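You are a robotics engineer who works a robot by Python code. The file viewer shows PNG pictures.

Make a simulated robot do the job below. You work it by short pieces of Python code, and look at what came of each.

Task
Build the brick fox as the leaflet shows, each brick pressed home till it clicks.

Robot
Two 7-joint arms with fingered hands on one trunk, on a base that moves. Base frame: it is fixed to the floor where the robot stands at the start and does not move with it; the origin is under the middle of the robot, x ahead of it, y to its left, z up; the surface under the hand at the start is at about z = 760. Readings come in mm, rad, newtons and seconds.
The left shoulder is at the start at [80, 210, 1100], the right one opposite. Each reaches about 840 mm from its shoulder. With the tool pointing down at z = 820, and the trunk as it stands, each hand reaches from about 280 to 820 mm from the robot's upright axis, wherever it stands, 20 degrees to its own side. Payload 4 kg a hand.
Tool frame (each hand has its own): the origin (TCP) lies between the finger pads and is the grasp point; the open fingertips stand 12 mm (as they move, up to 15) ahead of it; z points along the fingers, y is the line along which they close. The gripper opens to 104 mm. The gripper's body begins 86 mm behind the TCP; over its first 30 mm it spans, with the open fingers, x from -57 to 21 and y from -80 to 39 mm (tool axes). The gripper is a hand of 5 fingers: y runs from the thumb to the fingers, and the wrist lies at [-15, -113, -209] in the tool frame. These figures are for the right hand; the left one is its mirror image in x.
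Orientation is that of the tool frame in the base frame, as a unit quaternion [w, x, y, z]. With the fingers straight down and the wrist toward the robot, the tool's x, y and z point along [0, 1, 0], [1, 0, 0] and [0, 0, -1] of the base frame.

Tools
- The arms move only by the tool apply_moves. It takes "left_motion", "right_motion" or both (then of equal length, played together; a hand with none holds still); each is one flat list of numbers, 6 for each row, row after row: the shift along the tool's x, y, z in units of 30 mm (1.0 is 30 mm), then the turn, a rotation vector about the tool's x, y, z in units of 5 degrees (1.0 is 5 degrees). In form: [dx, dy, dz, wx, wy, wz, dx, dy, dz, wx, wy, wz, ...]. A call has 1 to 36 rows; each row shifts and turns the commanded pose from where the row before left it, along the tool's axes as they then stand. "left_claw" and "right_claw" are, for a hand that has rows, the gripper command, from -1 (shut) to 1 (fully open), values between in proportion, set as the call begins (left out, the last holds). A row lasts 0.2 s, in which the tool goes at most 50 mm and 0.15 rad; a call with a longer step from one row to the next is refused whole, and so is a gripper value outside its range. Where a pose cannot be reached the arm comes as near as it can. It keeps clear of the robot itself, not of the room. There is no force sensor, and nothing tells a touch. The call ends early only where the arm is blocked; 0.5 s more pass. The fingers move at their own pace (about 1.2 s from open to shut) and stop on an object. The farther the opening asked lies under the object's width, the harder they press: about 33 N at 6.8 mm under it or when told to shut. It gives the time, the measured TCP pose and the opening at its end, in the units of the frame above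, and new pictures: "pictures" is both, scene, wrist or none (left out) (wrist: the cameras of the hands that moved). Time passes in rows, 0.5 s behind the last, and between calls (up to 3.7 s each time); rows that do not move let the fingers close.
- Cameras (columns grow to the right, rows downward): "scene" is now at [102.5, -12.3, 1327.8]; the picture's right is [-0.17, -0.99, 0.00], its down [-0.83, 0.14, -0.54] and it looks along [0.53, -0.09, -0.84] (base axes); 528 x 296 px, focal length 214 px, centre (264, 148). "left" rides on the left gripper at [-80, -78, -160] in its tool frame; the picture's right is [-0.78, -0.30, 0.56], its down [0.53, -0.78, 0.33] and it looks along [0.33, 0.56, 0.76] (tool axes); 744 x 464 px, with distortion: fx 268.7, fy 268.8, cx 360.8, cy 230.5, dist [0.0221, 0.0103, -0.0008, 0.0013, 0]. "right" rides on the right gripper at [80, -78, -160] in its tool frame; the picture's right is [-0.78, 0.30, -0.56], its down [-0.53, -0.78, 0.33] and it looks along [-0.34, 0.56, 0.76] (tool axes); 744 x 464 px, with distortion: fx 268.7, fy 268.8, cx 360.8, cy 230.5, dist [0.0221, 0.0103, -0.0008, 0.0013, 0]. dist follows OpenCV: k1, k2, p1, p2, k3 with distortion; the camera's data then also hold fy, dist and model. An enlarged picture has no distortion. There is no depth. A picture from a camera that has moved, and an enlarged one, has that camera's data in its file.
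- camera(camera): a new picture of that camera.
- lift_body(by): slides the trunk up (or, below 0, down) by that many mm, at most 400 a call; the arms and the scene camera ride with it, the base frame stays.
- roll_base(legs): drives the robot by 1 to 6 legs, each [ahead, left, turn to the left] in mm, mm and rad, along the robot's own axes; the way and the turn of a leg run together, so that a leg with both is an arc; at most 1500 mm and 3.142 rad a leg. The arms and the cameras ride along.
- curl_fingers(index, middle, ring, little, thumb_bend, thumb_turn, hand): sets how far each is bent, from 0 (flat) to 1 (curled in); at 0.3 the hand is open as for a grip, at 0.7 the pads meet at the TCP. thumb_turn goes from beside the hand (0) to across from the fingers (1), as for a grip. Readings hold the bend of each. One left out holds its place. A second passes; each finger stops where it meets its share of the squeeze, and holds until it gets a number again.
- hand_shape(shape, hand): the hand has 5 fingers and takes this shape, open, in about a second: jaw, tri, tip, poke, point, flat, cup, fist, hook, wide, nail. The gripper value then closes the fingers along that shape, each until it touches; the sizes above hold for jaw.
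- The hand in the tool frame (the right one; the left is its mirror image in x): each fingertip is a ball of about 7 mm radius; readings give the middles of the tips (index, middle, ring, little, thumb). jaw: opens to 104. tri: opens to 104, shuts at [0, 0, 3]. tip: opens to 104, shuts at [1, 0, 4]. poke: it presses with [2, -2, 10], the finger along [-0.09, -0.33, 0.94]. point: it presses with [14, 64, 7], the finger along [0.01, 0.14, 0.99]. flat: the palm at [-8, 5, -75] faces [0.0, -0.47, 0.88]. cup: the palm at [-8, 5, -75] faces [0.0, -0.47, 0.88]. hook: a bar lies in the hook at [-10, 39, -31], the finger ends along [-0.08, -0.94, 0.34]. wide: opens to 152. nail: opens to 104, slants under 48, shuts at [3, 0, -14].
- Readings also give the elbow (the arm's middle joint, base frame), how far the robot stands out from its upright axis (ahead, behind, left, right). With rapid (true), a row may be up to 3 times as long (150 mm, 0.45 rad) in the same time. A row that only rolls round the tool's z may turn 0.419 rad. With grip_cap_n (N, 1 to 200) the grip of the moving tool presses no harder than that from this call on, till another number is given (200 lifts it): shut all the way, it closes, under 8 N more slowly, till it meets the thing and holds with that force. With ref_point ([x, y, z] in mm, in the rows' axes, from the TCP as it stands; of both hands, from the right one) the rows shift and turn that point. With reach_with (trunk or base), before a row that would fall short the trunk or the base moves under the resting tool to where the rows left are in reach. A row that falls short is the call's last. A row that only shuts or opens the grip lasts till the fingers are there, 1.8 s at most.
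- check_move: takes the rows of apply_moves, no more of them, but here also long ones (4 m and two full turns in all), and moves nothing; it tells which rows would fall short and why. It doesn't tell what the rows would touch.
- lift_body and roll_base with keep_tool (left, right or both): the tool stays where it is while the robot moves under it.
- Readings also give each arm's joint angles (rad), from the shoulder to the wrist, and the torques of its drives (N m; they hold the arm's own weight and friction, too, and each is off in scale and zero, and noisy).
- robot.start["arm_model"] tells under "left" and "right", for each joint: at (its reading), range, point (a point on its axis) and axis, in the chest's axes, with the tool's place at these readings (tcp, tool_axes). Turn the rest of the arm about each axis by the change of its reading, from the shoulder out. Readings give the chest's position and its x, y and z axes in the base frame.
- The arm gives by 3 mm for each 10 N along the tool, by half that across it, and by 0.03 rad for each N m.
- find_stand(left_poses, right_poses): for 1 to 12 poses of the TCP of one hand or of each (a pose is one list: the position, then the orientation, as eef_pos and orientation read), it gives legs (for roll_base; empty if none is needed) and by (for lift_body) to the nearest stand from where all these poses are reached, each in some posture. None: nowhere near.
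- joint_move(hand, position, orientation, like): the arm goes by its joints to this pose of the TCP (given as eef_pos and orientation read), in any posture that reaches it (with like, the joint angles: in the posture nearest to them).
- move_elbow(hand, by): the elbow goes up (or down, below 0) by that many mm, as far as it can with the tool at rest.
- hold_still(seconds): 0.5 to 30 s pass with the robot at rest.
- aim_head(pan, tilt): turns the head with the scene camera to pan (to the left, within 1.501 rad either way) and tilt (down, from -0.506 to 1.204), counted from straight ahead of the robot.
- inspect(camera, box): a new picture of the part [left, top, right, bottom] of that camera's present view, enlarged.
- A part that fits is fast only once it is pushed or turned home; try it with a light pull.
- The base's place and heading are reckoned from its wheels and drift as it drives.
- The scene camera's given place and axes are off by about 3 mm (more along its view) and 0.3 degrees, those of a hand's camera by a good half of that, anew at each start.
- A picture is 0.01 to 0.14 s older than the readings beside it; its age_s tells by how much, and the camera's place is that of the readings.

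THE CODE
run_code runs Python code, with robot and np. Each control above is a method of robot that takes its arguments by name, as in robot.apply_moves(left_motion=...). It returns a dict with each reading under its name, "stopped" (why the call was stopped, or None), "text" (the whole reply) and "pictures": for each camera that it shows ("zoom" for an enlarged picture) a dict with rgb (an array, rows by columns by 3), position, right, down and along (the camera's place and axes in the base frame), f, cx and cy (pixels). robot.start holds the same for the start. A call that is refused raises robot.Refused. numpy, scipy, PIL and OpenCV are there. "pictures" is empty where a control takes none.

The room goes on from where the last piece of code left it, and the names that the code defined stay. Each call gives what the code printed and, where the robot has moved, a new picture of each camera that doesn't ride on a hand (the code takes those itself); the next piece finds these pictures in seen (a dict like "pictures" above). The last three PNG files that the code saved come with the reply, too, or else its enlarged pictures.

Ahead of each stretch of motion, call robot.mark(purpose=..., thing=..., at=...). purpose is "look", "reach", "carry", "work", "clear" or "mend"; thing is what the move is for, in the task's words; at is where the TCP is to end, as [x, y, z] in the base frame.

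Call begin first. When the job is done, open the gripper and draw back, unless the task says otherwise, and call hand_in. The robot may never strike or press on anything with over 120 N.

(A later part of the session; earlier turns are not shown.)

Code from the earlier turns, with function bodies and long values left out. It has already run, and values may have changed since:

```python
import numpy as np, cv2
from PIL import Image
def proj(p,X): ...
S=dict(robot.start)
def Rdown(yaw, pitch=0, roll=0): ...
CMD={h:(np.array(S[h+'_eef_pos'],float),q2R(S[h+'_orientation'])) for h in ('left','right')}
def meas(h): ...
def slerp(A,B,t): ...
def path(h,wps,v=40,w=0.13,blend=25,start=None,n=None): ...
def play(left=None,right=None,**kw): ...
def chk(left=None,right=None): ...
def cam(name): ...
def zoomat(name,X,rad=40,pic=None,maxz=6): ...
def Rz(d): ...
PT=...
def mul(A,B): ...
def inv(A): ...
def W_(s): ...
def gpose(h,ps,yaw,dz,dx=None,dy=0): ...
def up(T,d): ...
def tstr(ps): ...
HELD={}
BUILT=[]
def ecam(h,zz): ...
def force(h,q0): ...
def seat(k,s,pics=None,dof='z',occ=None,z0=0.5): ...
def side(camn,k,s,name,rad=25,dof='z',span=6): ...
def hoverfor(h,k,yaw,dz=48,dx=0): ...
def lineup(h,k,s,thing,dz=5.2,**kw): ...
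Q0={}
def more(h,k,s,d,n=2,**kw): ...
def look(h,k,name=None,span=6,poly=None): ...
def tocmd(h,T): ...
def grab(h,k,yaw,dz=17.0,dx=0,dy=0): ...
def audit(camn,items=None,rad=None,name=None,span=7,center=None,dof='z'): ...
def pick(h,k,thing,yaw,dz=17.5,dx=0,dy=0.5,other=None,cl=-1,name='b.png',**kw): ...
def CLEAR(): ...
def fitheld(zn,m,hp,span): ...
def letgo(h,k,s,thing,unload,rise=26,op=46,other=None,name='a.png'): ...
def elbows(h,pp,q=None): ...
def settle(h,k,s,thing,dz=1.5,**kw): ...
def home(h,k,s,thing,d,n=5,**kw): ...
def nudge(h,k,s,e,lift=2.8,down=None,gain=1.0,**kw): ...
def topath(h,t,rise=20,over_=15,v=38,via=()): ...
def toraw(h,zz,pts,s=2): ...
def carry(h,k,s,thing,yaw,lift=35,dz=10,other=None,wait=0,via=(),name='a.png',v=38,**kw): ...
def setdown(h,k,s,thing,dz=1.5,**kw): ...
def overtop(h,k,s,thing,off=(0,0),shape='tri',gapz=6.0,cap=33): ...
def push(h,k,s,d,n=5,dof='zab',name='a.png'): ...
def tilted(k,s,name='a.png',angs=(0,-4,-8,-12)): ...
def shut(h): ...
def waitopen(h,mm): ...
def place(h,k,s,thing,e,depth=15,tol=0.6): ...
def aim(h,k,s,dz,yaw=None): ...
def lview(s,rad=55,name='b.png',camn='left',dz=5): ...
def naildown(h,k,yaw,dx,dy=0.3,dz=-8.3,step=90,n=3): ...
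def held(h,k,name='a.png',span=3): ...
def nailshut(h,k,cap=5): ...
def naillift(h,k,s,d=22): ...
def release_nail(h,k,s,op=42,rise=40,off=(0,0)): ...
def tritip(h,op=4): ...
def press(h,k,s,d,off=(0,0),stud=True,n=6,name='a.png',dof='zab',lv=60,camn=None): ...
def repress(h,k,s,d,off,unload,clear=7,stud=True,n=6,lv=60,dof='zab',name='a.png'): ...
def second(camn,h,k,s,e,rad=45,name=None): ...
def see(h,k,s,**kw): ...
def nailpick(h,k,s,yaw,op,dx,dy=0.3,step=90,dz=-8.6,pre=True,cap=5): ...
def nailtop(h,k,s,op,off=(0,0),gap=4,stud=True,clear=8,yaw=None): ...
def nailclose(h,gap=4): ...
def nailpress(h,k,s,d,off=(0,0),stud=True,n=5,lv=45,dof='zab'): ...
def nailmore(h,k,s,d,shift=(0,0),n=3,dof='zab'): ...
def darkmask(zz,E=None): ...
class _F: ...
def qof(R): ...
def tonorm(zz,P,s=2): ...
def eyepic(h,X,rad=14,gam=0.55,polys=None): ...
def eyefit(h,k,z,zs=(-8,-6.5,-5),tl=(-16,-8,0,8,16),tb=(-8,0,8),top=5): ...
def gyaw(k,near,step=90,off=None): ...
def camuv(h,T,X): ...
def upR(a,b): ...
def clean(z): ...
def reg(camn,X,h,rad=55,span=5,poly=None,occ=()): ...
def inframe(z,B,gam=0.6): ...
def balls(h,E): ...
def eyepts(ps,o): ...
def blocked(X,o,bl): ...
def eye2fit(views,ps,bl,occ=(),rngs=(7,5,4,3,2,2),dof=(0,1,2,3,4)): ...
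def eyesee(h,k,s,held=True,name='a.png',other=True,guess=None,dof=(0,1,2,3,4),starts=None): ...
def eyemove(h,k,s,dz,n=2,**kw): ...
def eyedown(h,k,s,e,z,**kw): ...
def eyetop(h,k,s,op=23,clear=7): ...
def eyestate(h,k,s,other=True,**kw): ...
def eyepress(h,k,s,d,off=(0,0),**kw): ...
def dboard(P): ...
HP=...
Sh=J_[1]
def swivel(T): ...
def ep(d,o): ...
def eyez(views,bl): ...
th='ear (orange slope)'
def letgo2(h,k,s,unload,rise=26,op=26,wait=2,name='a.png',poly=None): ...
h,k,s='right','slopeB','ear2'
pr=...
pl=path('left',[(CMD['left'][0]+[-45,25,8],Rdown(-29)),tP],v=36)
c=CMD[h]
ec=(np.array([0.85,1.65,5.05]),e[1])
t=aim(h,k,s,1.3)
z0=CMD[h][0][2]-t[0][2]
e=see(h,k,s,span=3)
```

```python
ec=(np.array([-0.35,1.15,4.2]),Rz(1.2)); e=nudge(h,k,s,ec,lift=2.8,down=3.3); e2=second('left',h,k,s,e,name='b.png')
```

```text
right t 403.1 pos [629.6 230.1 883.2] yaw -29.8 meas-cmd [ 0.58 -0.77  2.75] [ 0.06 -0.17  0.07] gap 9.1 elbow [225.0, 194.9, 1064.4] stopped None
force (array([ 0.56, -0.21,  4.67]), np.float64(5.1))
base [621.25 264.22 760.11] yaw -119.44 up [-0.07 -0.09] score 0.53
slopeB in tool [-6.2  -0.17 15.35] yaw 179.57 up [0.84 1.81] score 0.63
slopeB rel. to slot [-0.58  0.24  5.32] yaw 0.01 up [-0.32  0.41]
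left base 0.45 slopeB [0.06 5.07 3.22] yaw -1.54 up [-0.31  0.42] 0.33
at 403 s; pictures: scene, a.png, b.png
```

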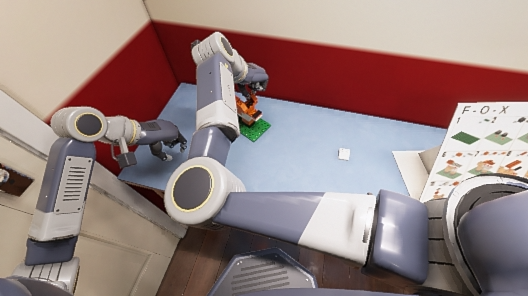

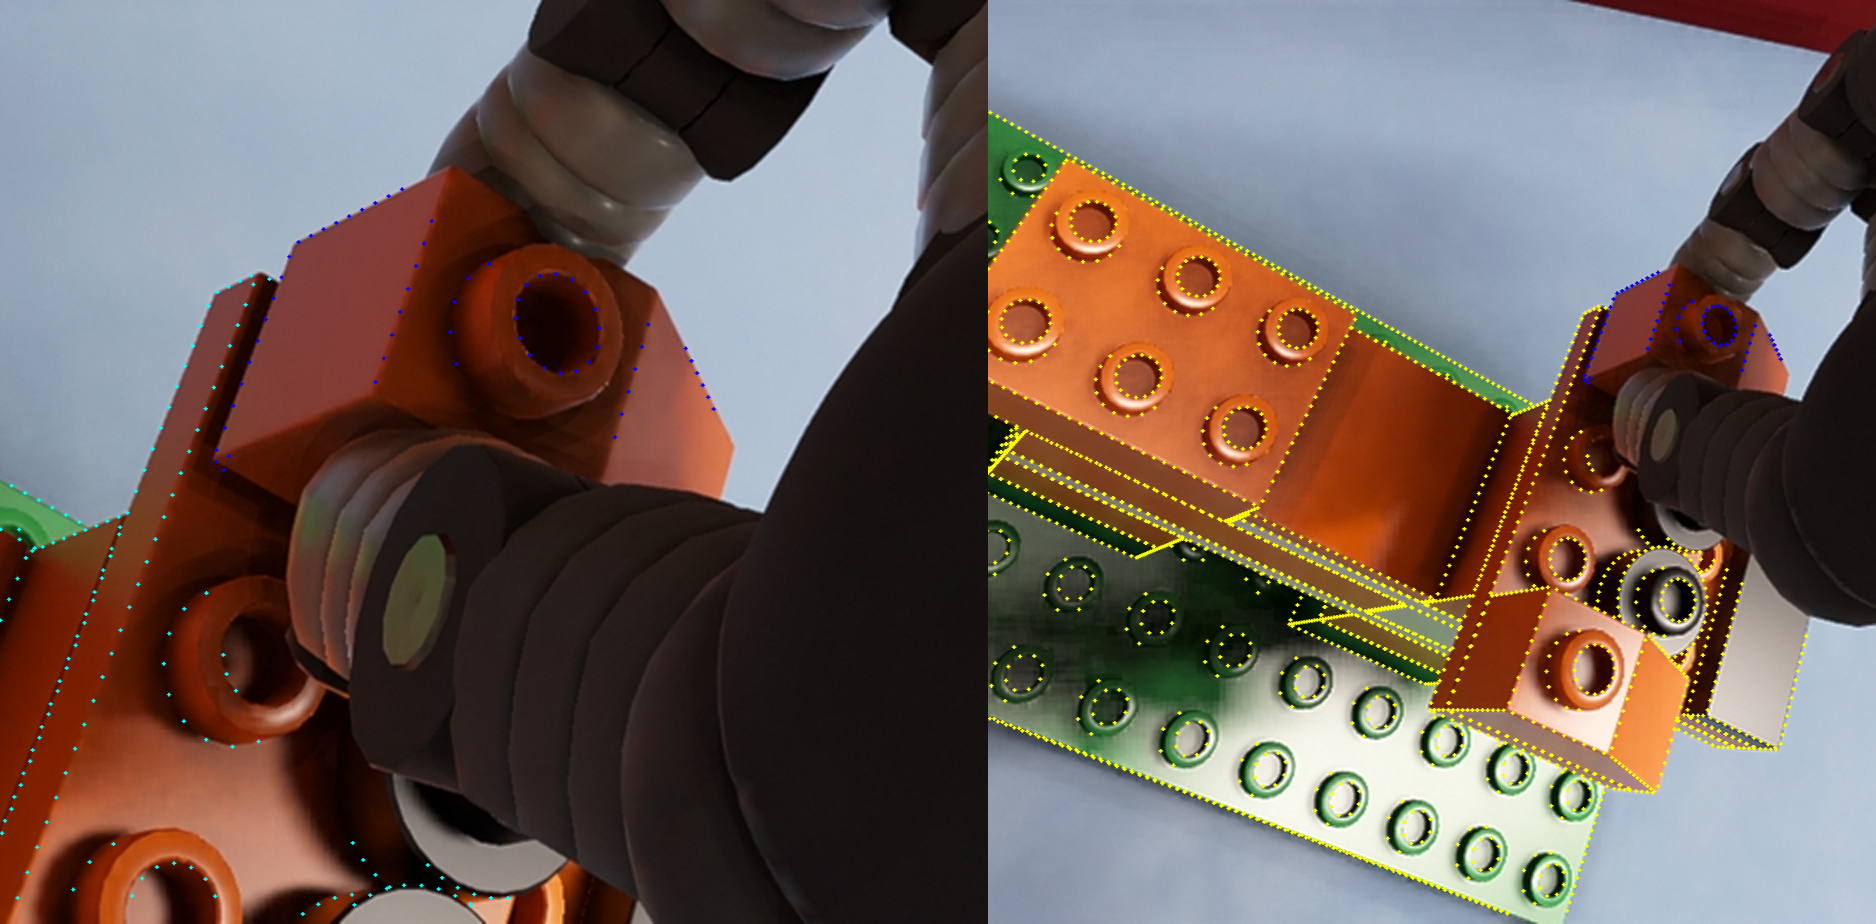

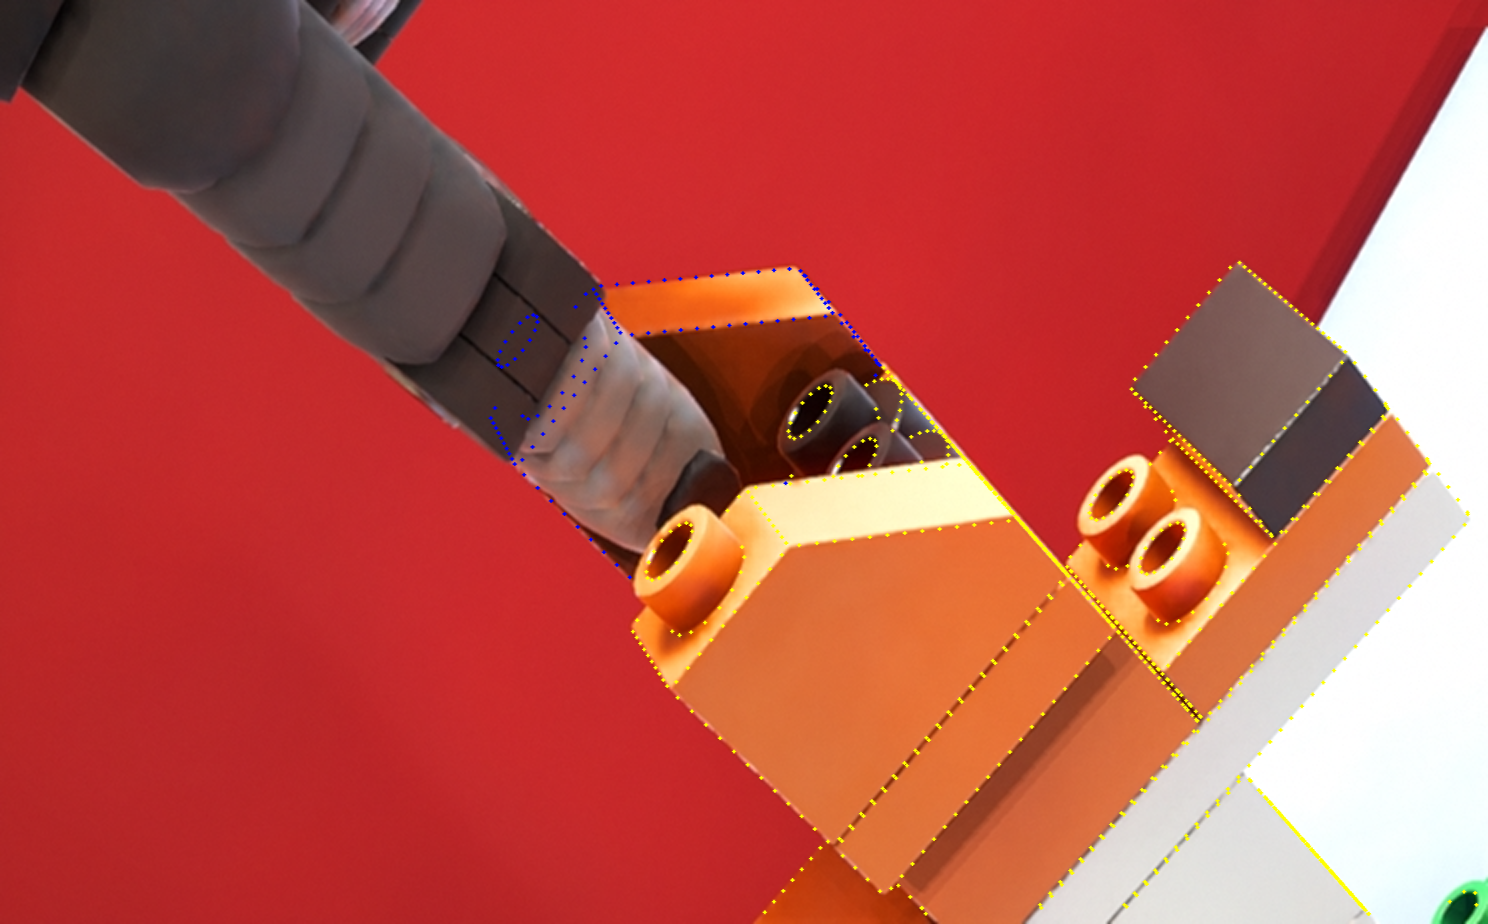

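```python
ec=(np.array([0.05,1.0,4.2]),Rz(0.0)); e=nudge(h,k,s,ec,lift=3.2,down=3.2); e2=second('left',h,k,s,e,name='b.png')
```

```text
right t 404.2 pos [627.4 230.1 882.1] yaw -29.8 meas-cmd [-0.77 -1.31  1.65] [-0.05  0.02  0.07] gap 9.1 elbow [227.7, 195.3, 1063.4] stopped None
force (array([0.77, 0.01, 2.45]), np.float64(3.0))
base [619.74 263.58 759.87] yaw -119.50 up [0.03 0.  ] score 0.53
slopeB in tool [-6.39 -0.04 15.47] yaw 179.79 up [1.54 1.11] score 0.64
slopeB rel. to slot [-0.33 -0.61  4.32] yaw -0.17 up [-1.1  -0.22]
left base 0.50 slopeB [-0.09  4.16  2.3 ] yaw -1.07 up [-1.1 -0.2] 0.32
at 404 s; pictures: scene, a.png, b.png
```

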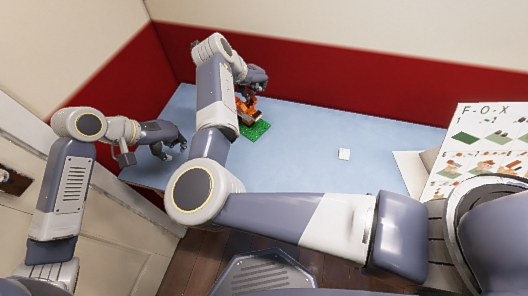

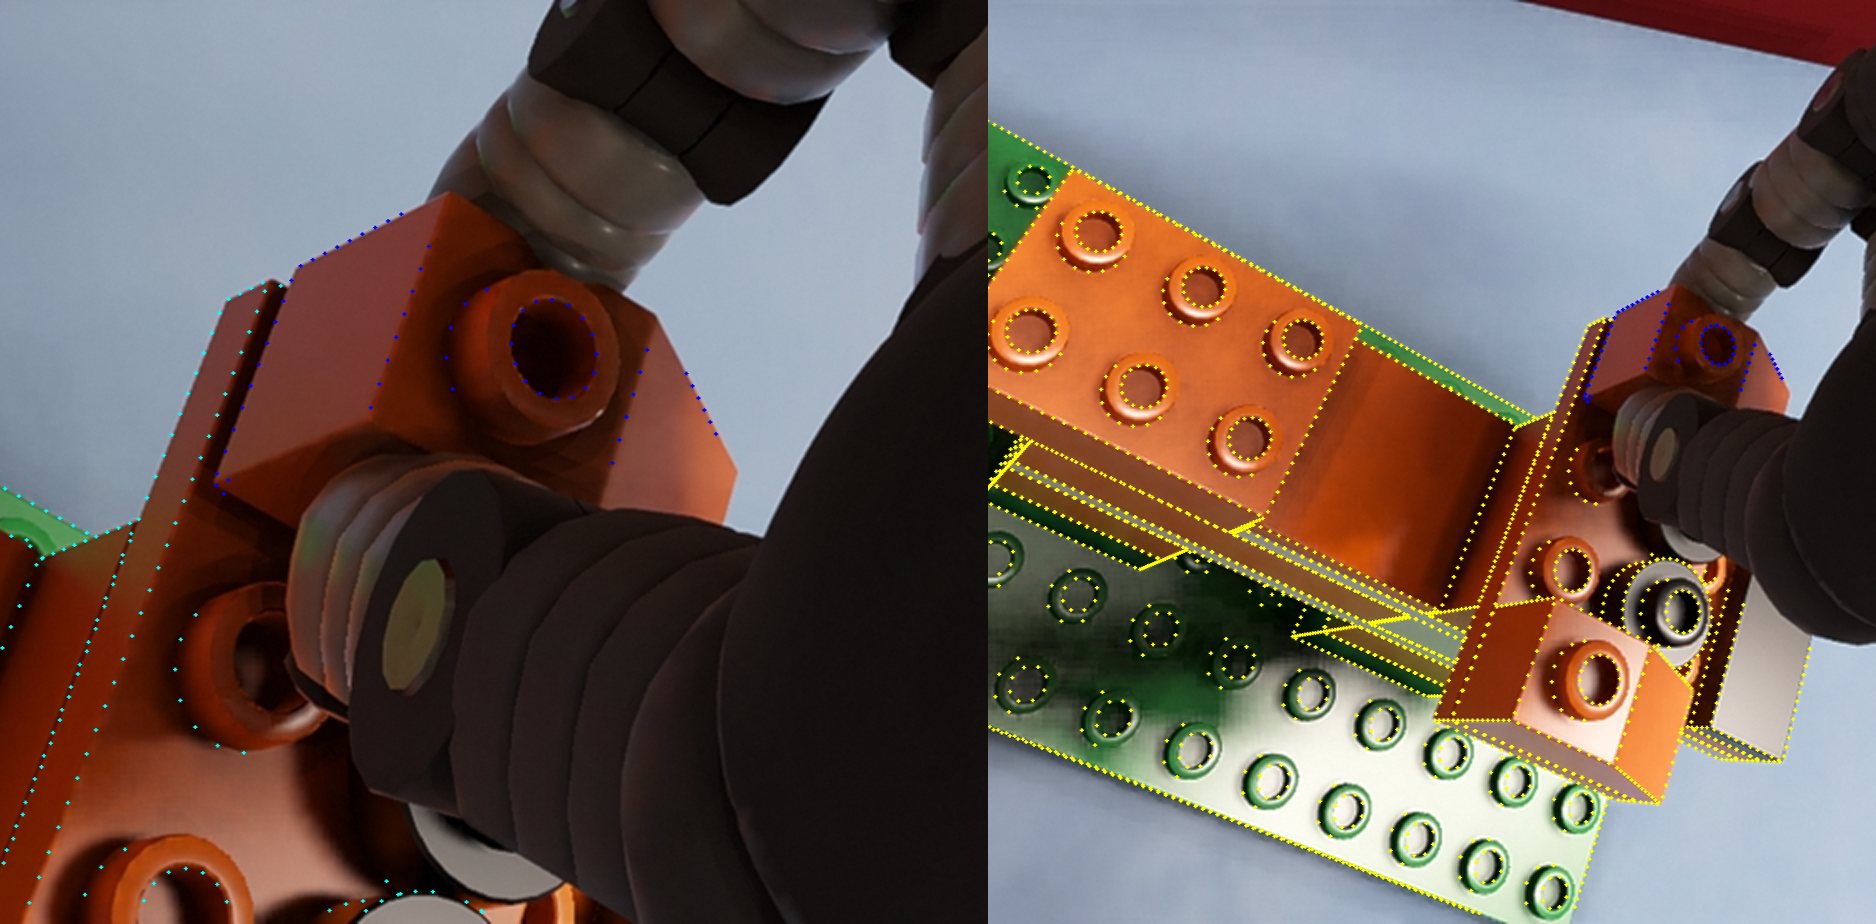

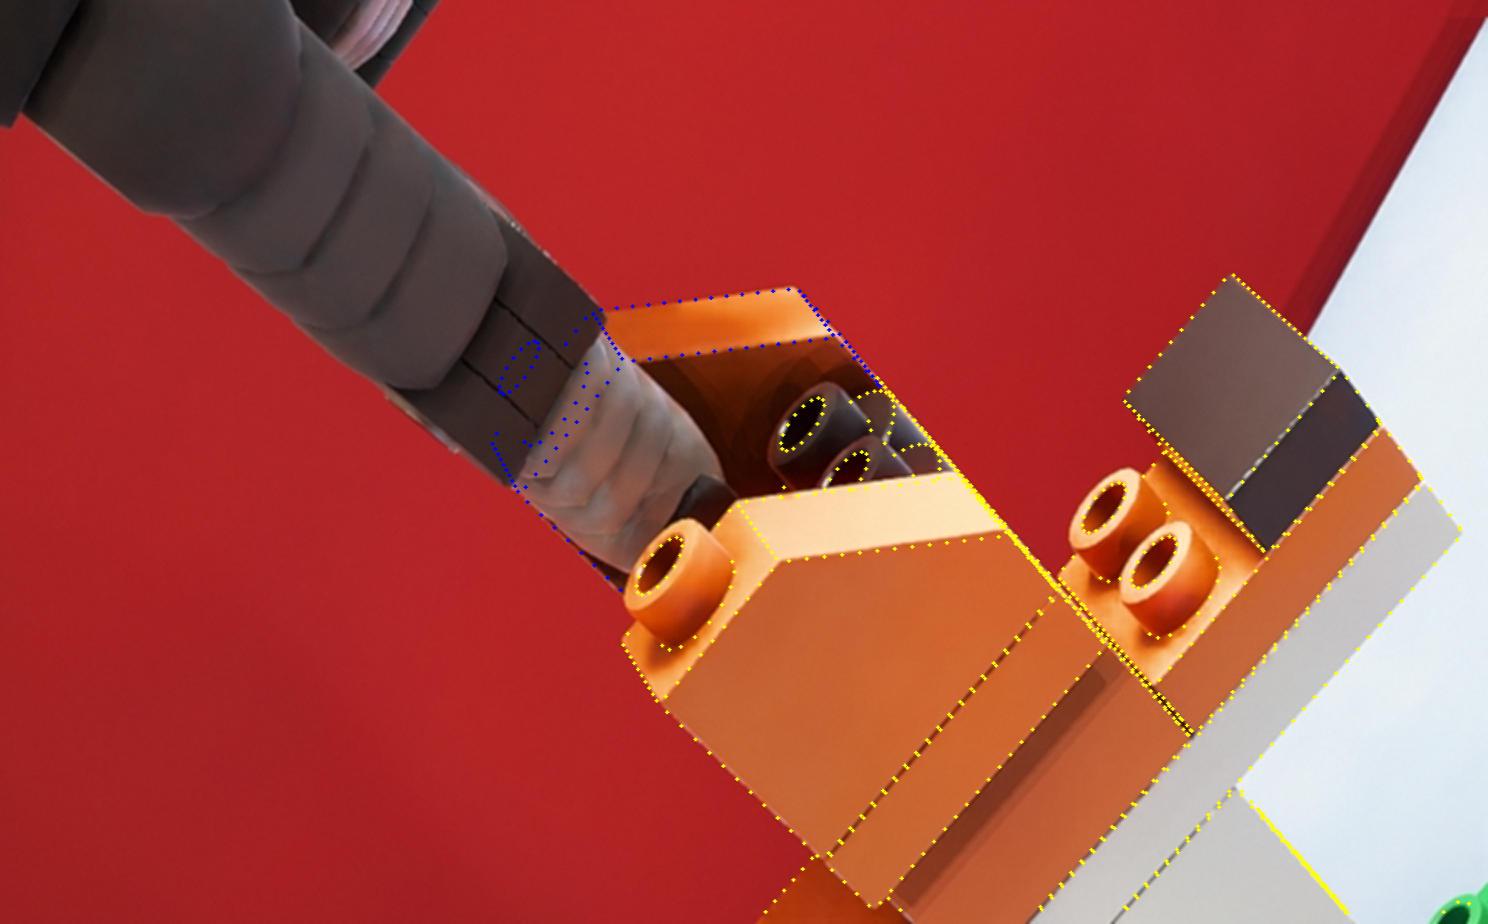

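```python
robot.mark(purpose='work',thing=th,at=[float(x) for x in W_(s)[0]+[0,0,HELD[h][0][2]]])
c=CMD[h]; t=(c[0]+PT['base'][1][1]@[0.8,0,0]+[0,0,-9.5],c[1]); play(right=path(h,[t],n=5)); print('force',force(h,Q0[h]),S[h+'_fingertips'][0],S[h+'_fingertips'][4]); e=see(h,k,s,span=3); e=seat(k,s,dof='zab')
side('left',k,s,'b.png',rad=30,dof='zab')
```

```text
right t 405.2 pos [628.  230.4 879. ] yaw -29.9 meas-cmd [ 0.22 -0.31  8.05] [ 0.18 -0.37  0.08] gap 9.1 elbow [226.6, 195.6, 1059.2] stopped None
force (array([-0.39,  0.02, 13.24]), np.float64(13.0)) [1.0, 12.2, 4.4] [0.6, -11.0, 2.7]
base [620.4  264.62 760.64] yaw -119.49 up [ 0.03 -0.2 ] score 0.53
slopeB in tool [-6.39  0.07 15.24] yaw 179.76 up [1.05 1.45] score 0.67
slopeB rel. to slot [-0.07 -0.31  0.77] yaw -0.13 up [-0.38 -0.21]
seat slopeB [-0.   -0.    0.51] yaw 0.00 up [-0.21 -0.62] score 0.62
left base [618.6  263.55 758.01] yaw -119.84 up [0. 0.] 0.52
seat slopeB [0.   0.   0.26] yaw -0.00 up [-0.11 -0.63] score 0.35
at 405 s; pictures: scene, a.png, b.png
```

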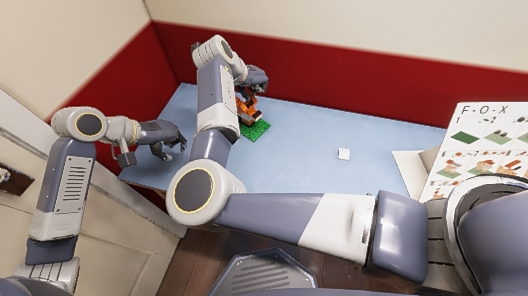

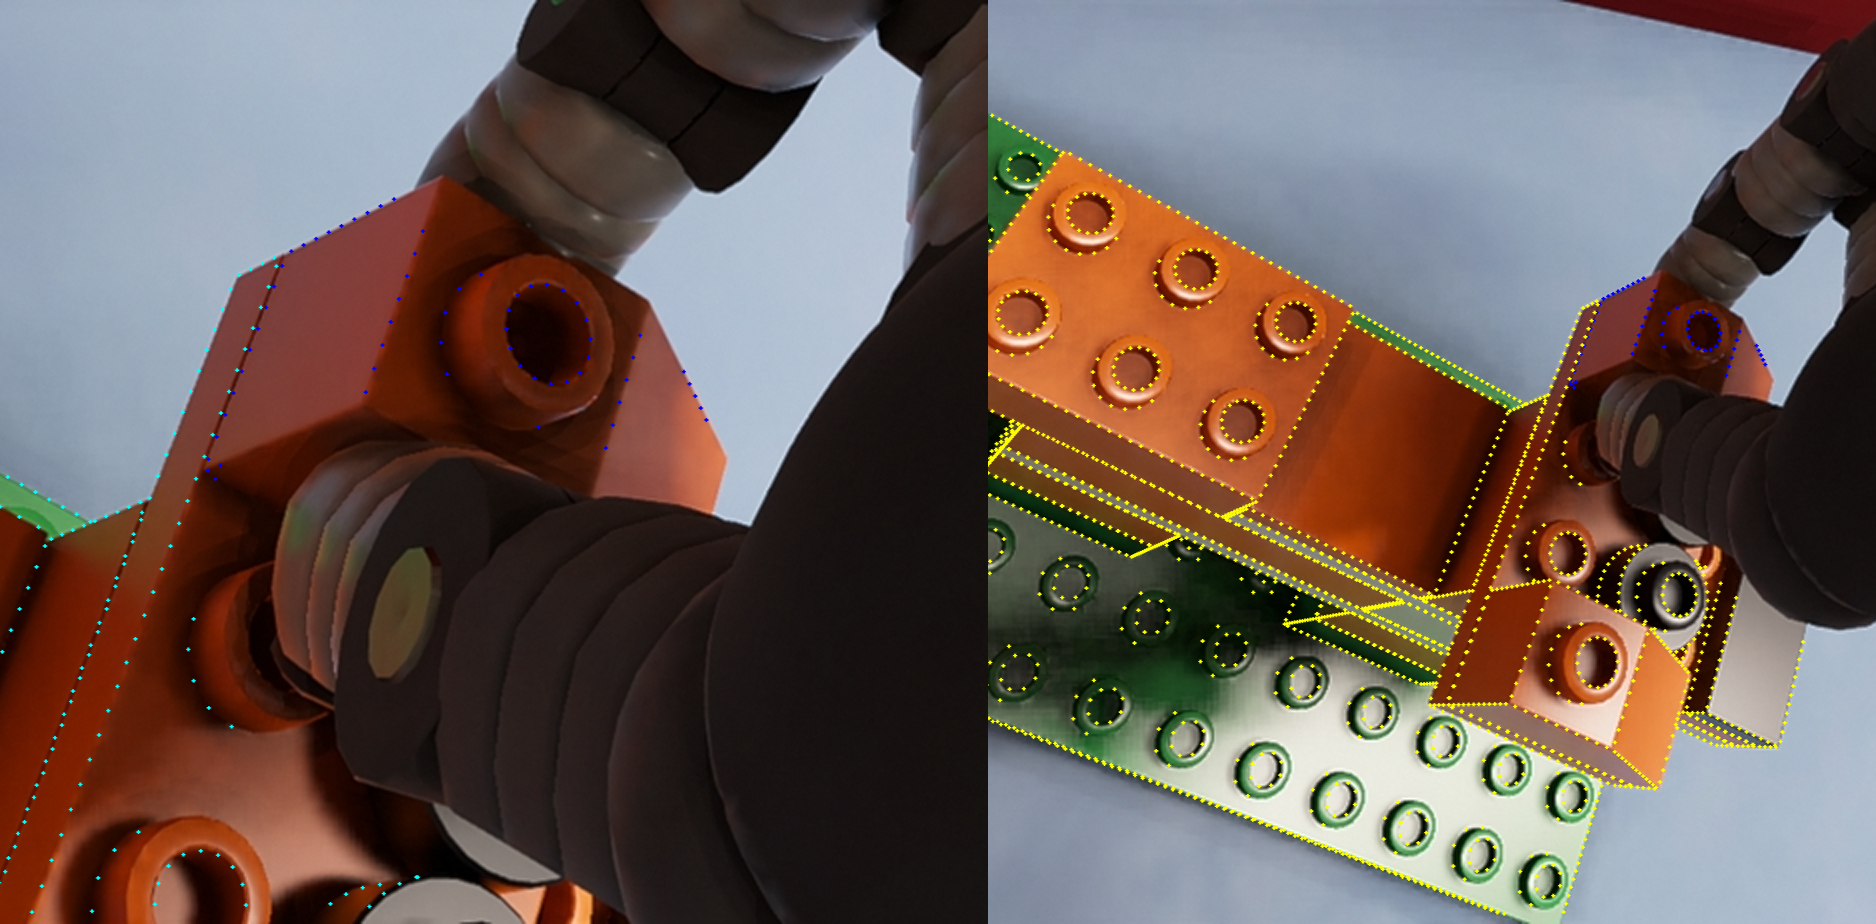

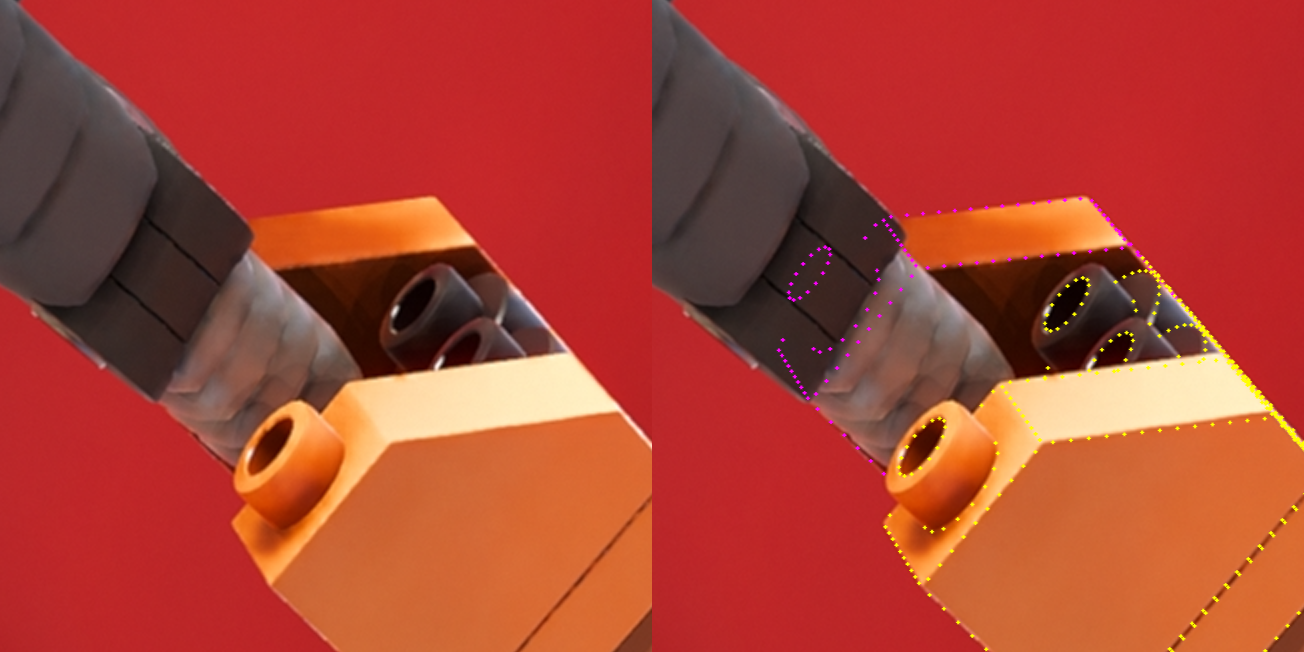

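```python
pp=cam('right'); ims=[]
for ss in ('ear2','ear1'):
    z=zoomat('right',mul(W_(ss),(np.array([-16,0,0.]),np.eye(3)))[0],12,pp); ims.append((255*(z['rgb']/255.)**0.6).astype(np.uint8))
Image.fromarray(np.hstack(ims)).save('a.png'); lview('ear2',28,'b.png',camn='scene')
```

```text
at 405 s; pictures: a.png, b.png
```

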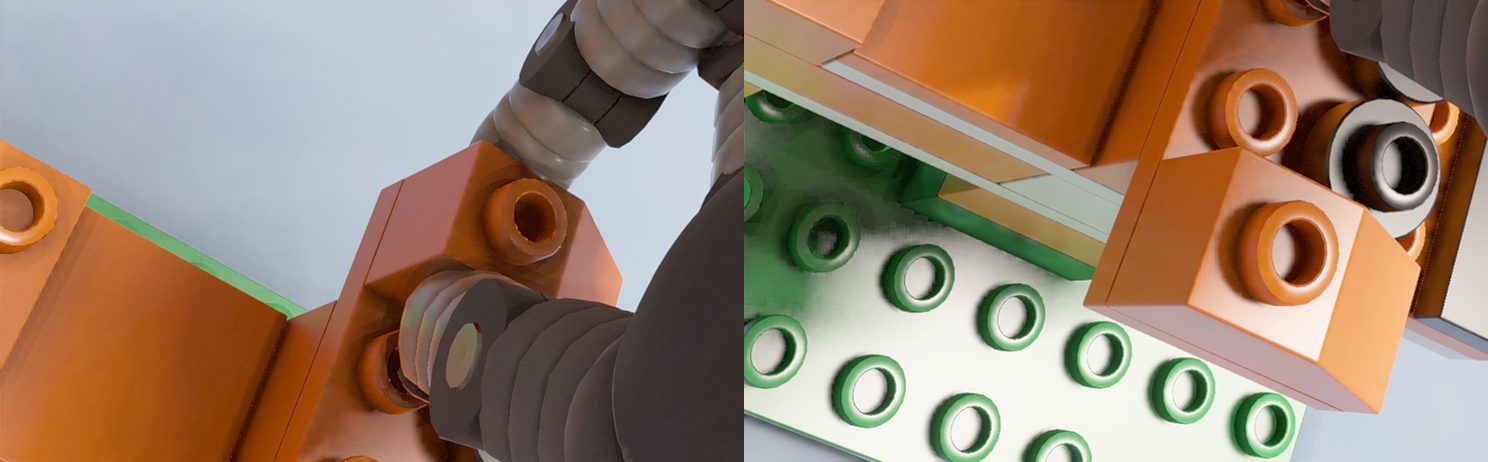

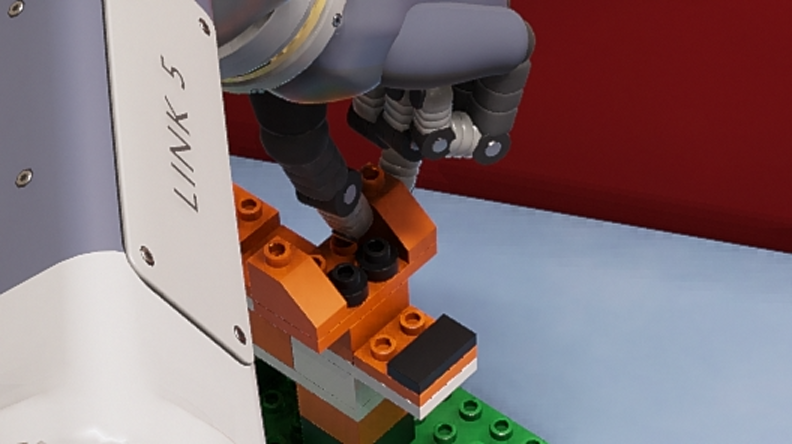

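```python
letgo2(h,k,s,8.0,rise=30,op=24); e=seat(k,s,dof='zab'); BUILT.append((k,s)); audit('left',BUILT[-6:],rad=50,name='b.png')
```

```text
right t 405.9 pos [627.  230.7 879.8] yaw -29.7 meas-cmd [-0.78 -0.01  0.85] [0.05 0.08 0.17] gap 9.0 elbow [225.3, 194.6, 1060.4] stopped None
right t 408.0 pos [627.9 230.4 908.6] yaw -29.7 meas-cmd [ 0.12 -0.31 -0.35] [0.05 0.08 0.17] gap 22.8 elbow [226.1, 195.9, 1081.4] stopped None
base [619.04 264.77 760.02] yaw -119.81 up [ 0.07 -0.08] score 0.54
seat slopeB [-0.   -0.    0.32] yaw 0.00 up [-0.  0.] score 0.48
seat slopeB [-0.  -0.   0.5] yaw -0.00 up [-0.28 -0.35] score 0.54
left base [619.14 263.29 759.58] yaw -119.69 up [ 0.19 -0.05] 0.55
seat btile [-0.   -0.    0.41] yaw 0.00 up [0. 0.] score 0.57
seat oplate24 [-0.   -0.    0.43] yaw 0.00 up [0. 0.] score 0.57
seat eyeB [ 0.   -0.    1.11] yaw -0.00 up [-0.  0.] score 0.29
seat eyeA [ 0.   -0.    0.59] yaw -0.00 up [-0.  0.] score 0.40
seat slopeA [ 0.   -0.    0.62] yaw -0.00 up [-0.  0.] score 0.39
seat slopeB [ 0.  -0.   0.9] yaw -0.00 up [-0.  0.] score 0.41
at 408 s; pictures: scene, a.png, b.png
```

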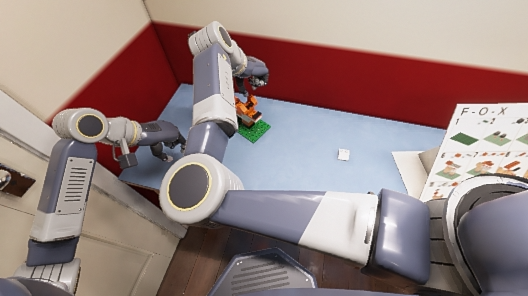

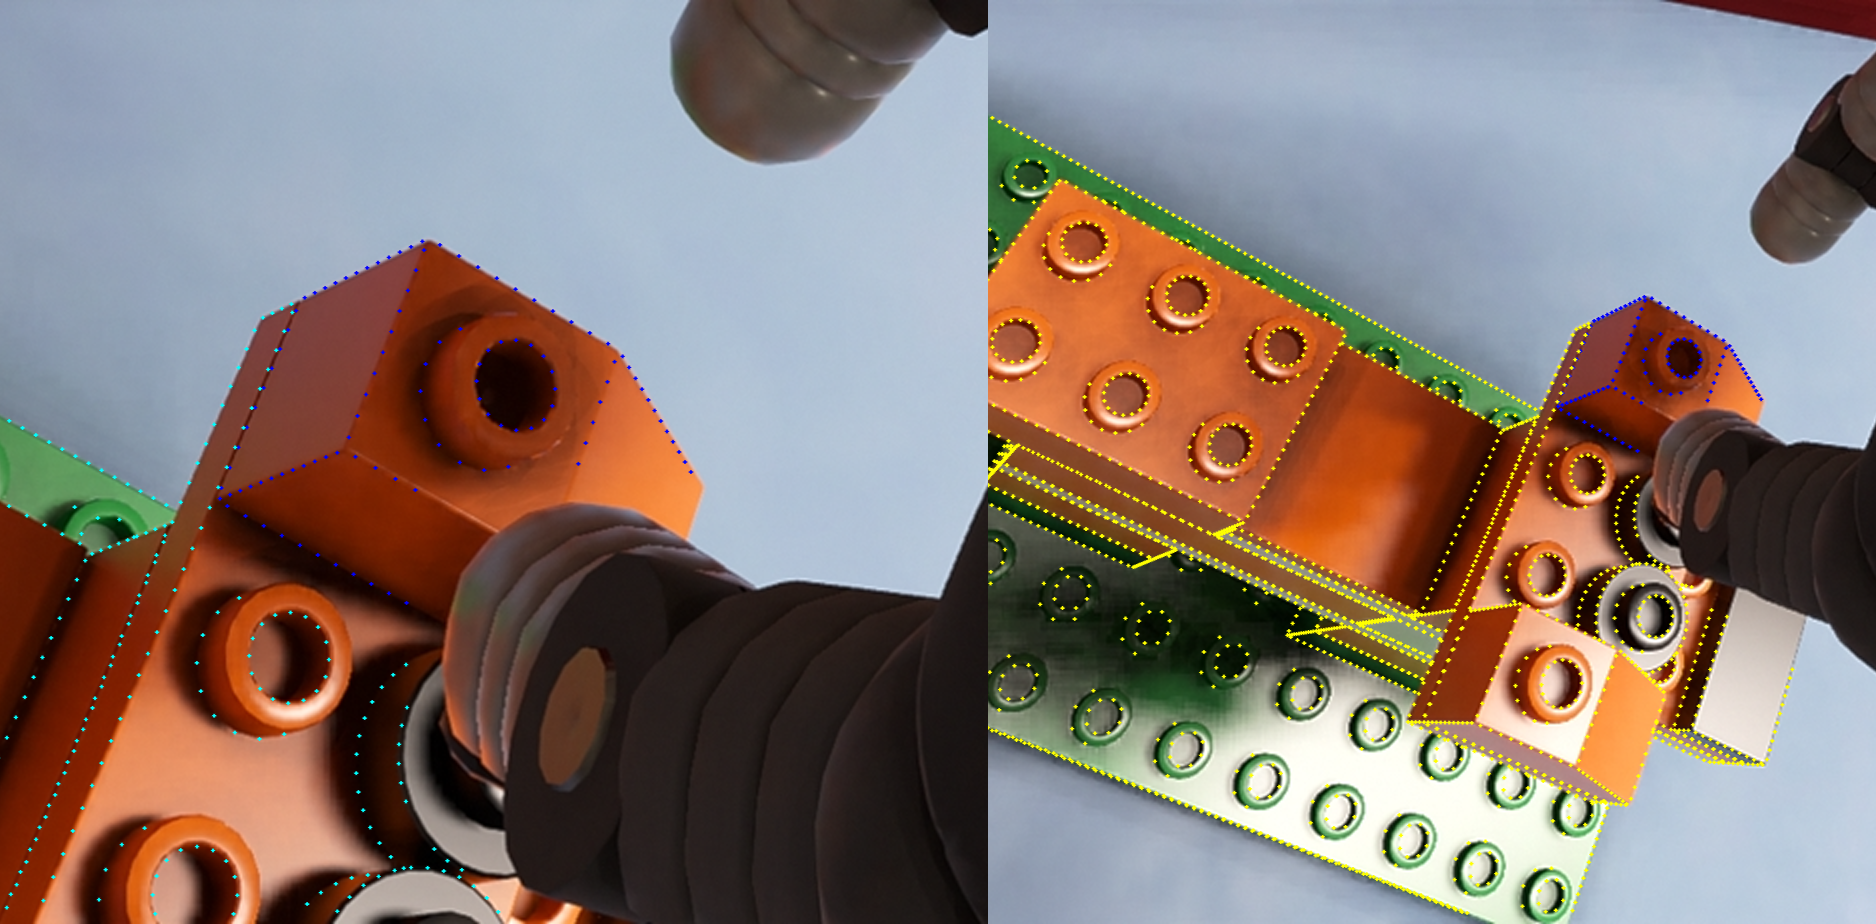

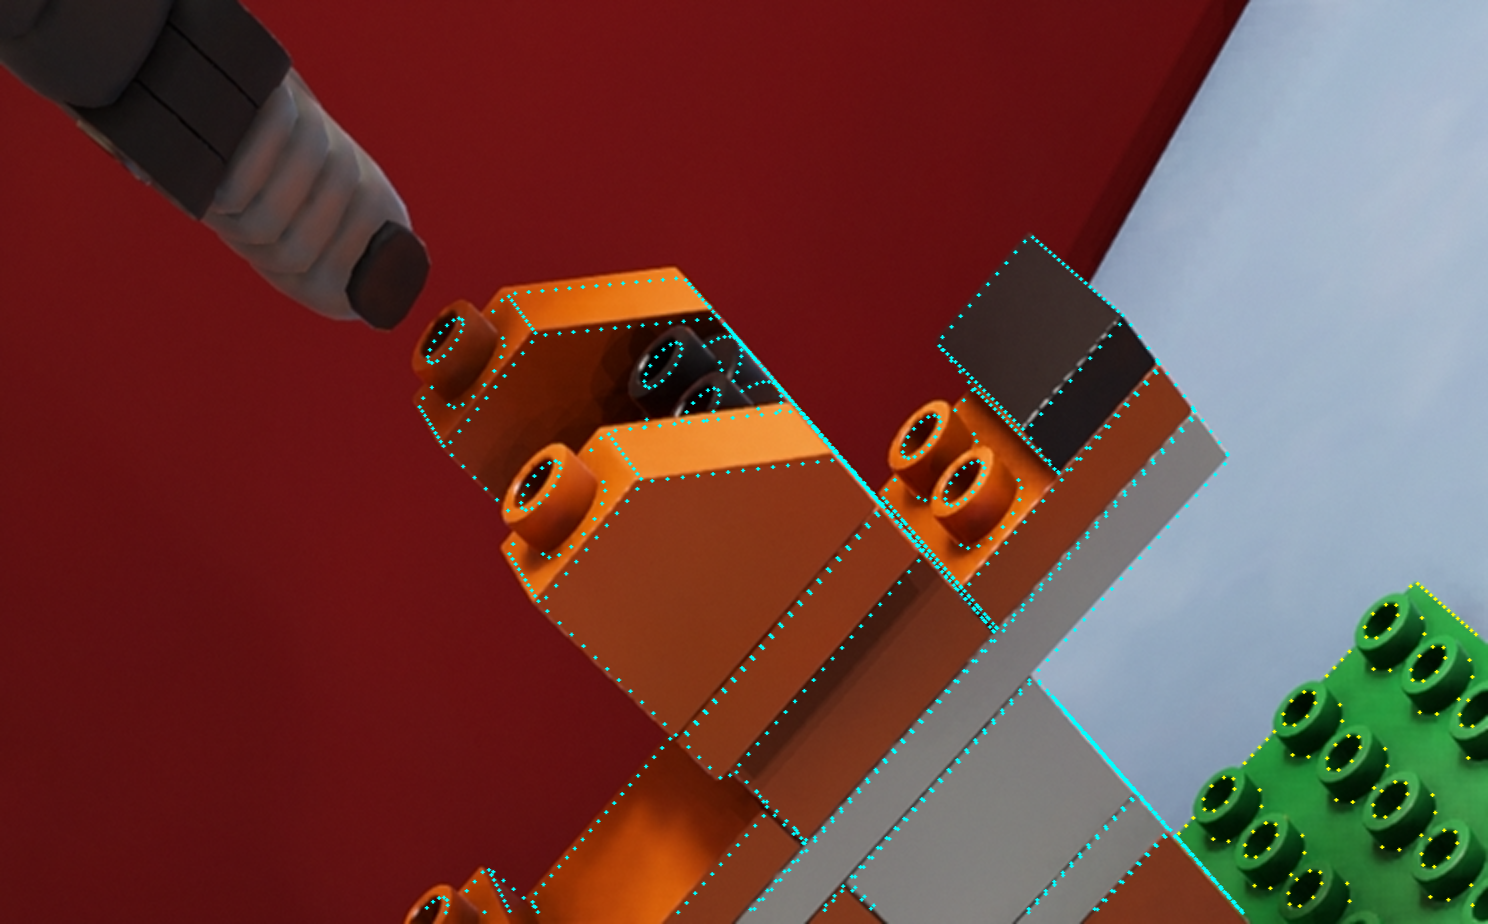

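```python
from scipy.ndimage import map_coordinates
def seam(camn,B,p0,p1,hz=4.0,N=3,ret=False):
    """mean brightness across a horizontal seam from p0 to p1 (plate frame)"""
    P0=B[0]+B[1]@np.array(p0,float); P1=B[0]+B[1]@np.array(p1,float); acc=[]
    for i in range(N):
        pp=cam(camn); z=zoomat(camn,(P0+P1)/2,10,pp)
        if camn!='scene': z=ecam(camn,z)
        g=(z['rgb'].astype(float)/255)[...,0]**2.2; zs=np.arange(-hz,hz,0.05); pr_=[]
        for t in np.linspace(0,1,25):
            uv=proj(z,(P0+(P1-P0)*t)+np.outer(zs,[0,0,1])); pr_.append(map_coordinates(g,[uv[:,1]-0.5,uv[:,0]-0.5],order=1))
        acc.append(np.mean(pr_,0))
    f=np.mean(acc,0); i=np.argmin(np.where(abs(zs)<1.8,f,9)); m=(abs(zs-zs[i])>1.3)&(abs(zs-zs[i])<2.2); bg=np.polyval(np.polyfit(zs[m],f[m],1),zs); w=abs(zs-zs[i])<1.3
    print(p0,'seam at %.2f width %.3f mm depth %.2f'%(zs[i],np.sum(1-f[w]/bg[w])*0.05,1-f[i]/bg[i])); return z
B=PT['base'][1]
z1=seam('right',B,(16.1,19,102.4),(16.1,29,102.4)); z2=seam('right',B,(16.1,-29,102.4),(16.1,-19,102.4)); z3=seam('right',B,(16.1,-10,96),(16.1,10,96))
Image.fromarray(np.hstack([(255*(z['rgb']/255.)**0.7).astype(np.uint8) for z in (z1,z2)])).save('a.png')
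```

```text
(16.1, 19, 102.4) seam at 0.70 width 0.385 mm depth 0.53
(16.1, -29, 102.4) seam at 0.15 width 0.316 mm depth 0.47
(16.1, -10, 96) seam at 0.30 width 0.251 mm depth 0.31
at 408 s; pictures: a.png
```

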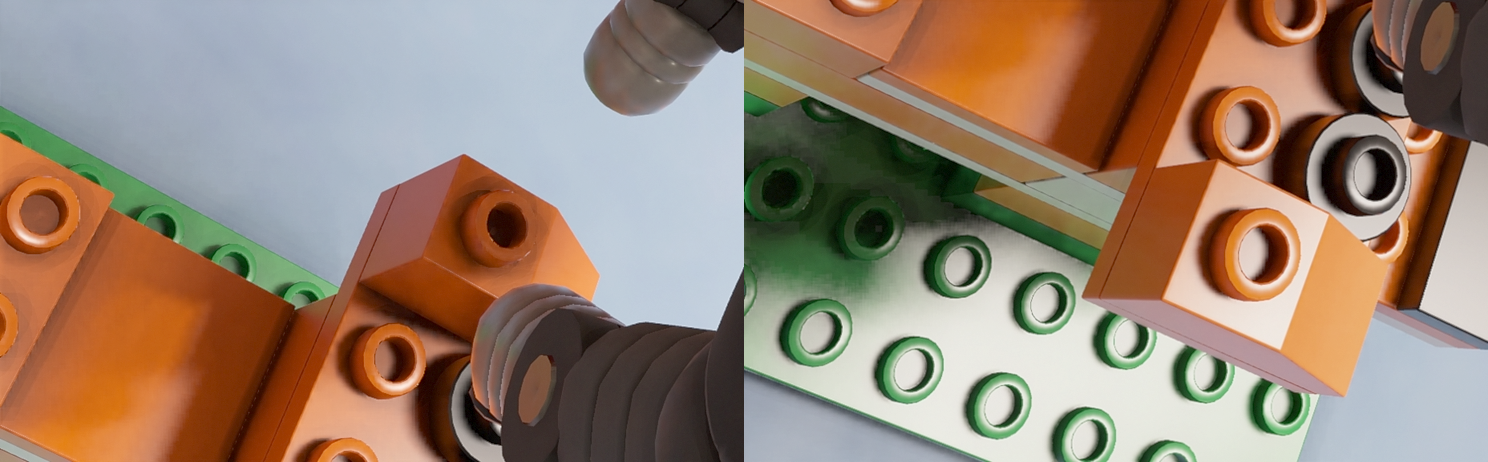

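```python
seam('right',B,(16.1,-14,96),(16.1,-5,96)); seam('right',B,(16.1,5,96),(16.1,14,96));
# plan the trip to the tail brick
h,k,s='right','orangeD','tail'
for yw in (-90,-180,0):
    T=gpose(h,PT[k][1],yw+0.36,16); Q=T[0]+HP@T[1].T; print(yw,np.round(dboard(Q)),np.round(Q[-1]),np.linalg.norm(Q[-1]-Sh),swivel(T))
print(S["right joints allow a turn about the tool's z of"], S['stands out'])
```

```text
(16.1, -14, 96) seam at 0.30 width 0.177 mm depth 0.27
(16.1, 5, 96) seam at 0.40 width 0.338 mm depth 0.44
-90 [212. 178. 163. 234. 202. 189. 143. 107.  83. 165. 130. 109. 109.  88. 209.] [ 312. -476.  985.] 432.5909699753225 (np.float64(107.552971505446), array([ 433., -197., 1013.]))
-180 [109.  74.  45. 229. 196. 183. 122.  87.  59. 242. 210. 198. 138. 142. 118.] [ 439. -575.  985.] 567.3510706346709 (np.float64(118.22670777687775), array([ 322., -356., 1163.]))
0 [242. 210. 197. 121.  86.  59. 229. 196. 183. 109.  73.  44. 244. 240. 314.] [ 213. -603.  985.] 533.0284104056618 (np.float64(182.8829826275969), array([ 319., -317.,  995.]))
[0.873, -2.967] [649.0, 270.0, 450.0, 298.0]
at 408 s; pictures: 1395_zoom.png, 1397_zoom.png, 1399_zoom.png
```

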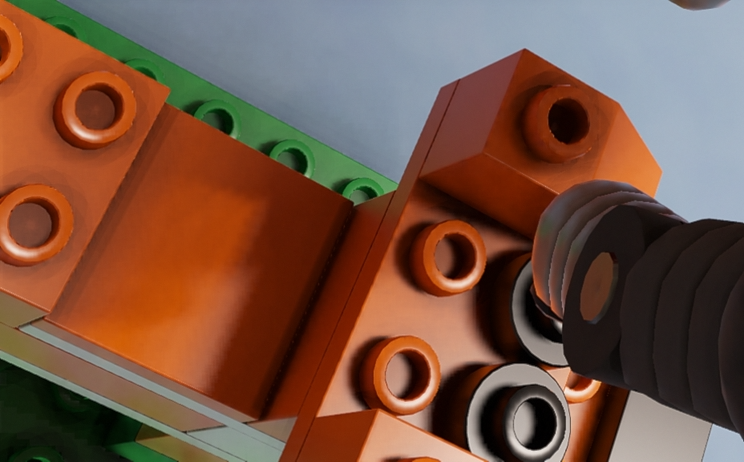

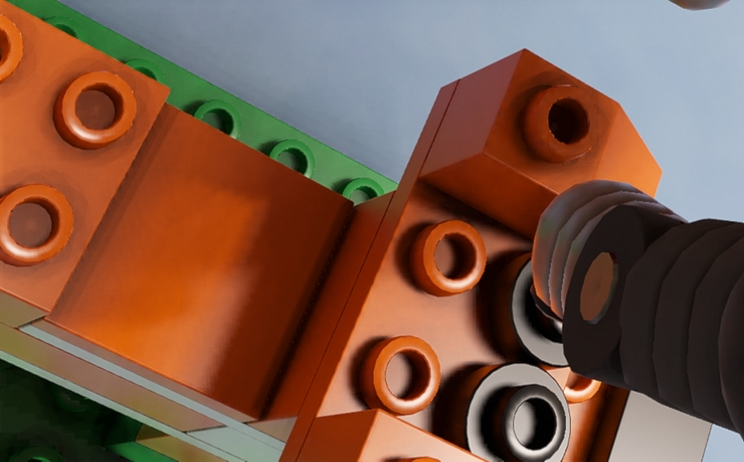

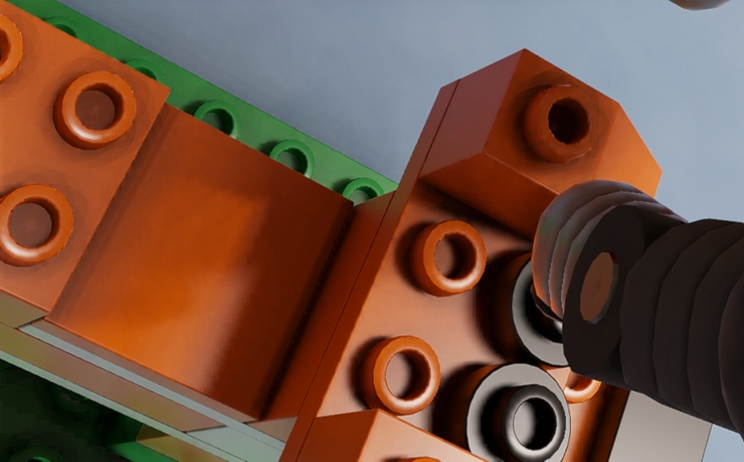

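```python
th='tail brick (orange 2x2)'
tD=hoverfor(h,k,gyaw(k,-90),dz=46)
pr=path(h,[(np.array([560,110,915.]),Rdown(-42)),(np.array([395,-125,900.]),Rdown(-68)),(np.array([312,-300,880.]),Rdown(-84)),(np.array([318,-530,845.]),Rdown(-90)),tD],v=44,blend=25)
ee,q=elbows(h,pr)
for (p,R),e_ in zip(pr,ee):
    Q=p+HP@R.T; w=Q[-1]; fa=np.array([w+(e_-w)*x for x in np.linspace(0,1,8)])
    print(np.round(p), np.round(dboard(Q).min()), 'forearm', np.round(dboard(fa).min()), np.round(w),np.round(e_))
print(np.round(q,2)); r=chk(right=pr)
```

```text
[618. 213. 910.] 403.0 forearm 524.0 [ 510.  261. 1116.] [ 218.  199. 1075.]
[597. 177. 912.] 359.0 forearm 504.0 [ 494.  230. 1119.] [ 198.  200. 1072.]
[577. 140. 914.] 316.0 forearm 476.0 [ 478.  200. 1122.] [ 182.  199. 1069.]
[555. 103. 914.] 275.0 forearm 450.0 [ 462.  169. 1123.] [ 168.  198. 1067.]
[531.  69. 912.] 238.0 forearm 426.0 [ 442.  140. 1121.] [ 152.  196. 1062.]
[507.  34. 910.] 205.0 forearm 403.0 [ 423.  111. 1119.] [ 140.  193. 1058.]
[482.  -1. 908.] 176.0 forearm 382.0 [ 404.   82. 1117.] [ 130.  191. 1055.]
[458. -35. 906.] 149.0 forearm 363.0 [ 385.   53. 1115.] [ 124.  189. 1052.]
[434. -70. 904.] 124.0 forearm 345.0 [ 367.   23. 1113.] [ 124.  188. 1050.]
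[ 409. -105.  901.] 111.0 forearm 330.0 [ 349.   -8. 1110.] [ 130.  188. 1047.]
[ 388. -141.  898.] 81.0 forearm 315.0 [ 334.  -40. 1107.] [ 151.  190. 1042.]
[ 369. -179.  894.] 58.0 forearm 298.0 [ 322.  -75. 1103.] [ 194.  188. 1031.]
[ 351. -217.  889.] 62.0 forearm 284.0 [ 310. -111. 1098.] [ 250.  171. 1011.]
[ 333. -255.  885.] 85.0 forearm 274.0 [ 299. -147. 1094.] [309. 135. 988.]
[ 317. -294.  881.] 107.0 forearm 266.0 [ 289. -183. 1090.] [357.  84. 968.]
[ 313. -335.  875.] 109.0 forearm 239.0 [ 288. -223. 1084.] [389.  30. 957.]
[ 314. -376.  868.] 105.0 forearm 207.0 [ 291. -265. 1077.] [409. -16. 955.]
[ 315. -418.  862.] 106.0 forearm 178.0 [ 294. -306. 1071.] [421. -58. 957.]
[ 316. -460.  856.] 108.0 forearm 154.0 [ 298. -348. 1065.] [427. -96. 962.]
[ 317. -502.  849.] 109.0 forearm 132.0 [ 301. -389. 1058.] [ 429. -132.  969.]
[ 320. -542.  837.] 107.0 forearm 119.0 [ 305. -429. 1046.] [ 426. -163.  974.]
[ 324. -577.  814.] 97.0 forearm 109.0 [ 309. -464. 1023.] [ 417. -188.  975.]
[ 326. -589.  806.] 94.0 forearm 108.0 [ 310. -476. 1015.] [ 414. -196.  975.]
[ 0.84  1.01  1.38  1.46 -0.78 -1.06 -0.35]
right hand would fall short: row 12, 13, 14, 15 (row 12: the arm would meet the robot's body; short by 9.0 mm and 0.017 rad; another posture of the arm reaches the last pose; with reach_with the robot looks for a place from which the rows are in reach)
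right fingertips at the last pose, as now bent (base frame): [[326.0, -609.0, 803.0], [317.0, -585.0, 854.0], [301.0, -582.0, 862.0], [290.0, -581.0, 869.0], [326.0, -569.0, 804.0]]
at 408 s; pictures: scene
```

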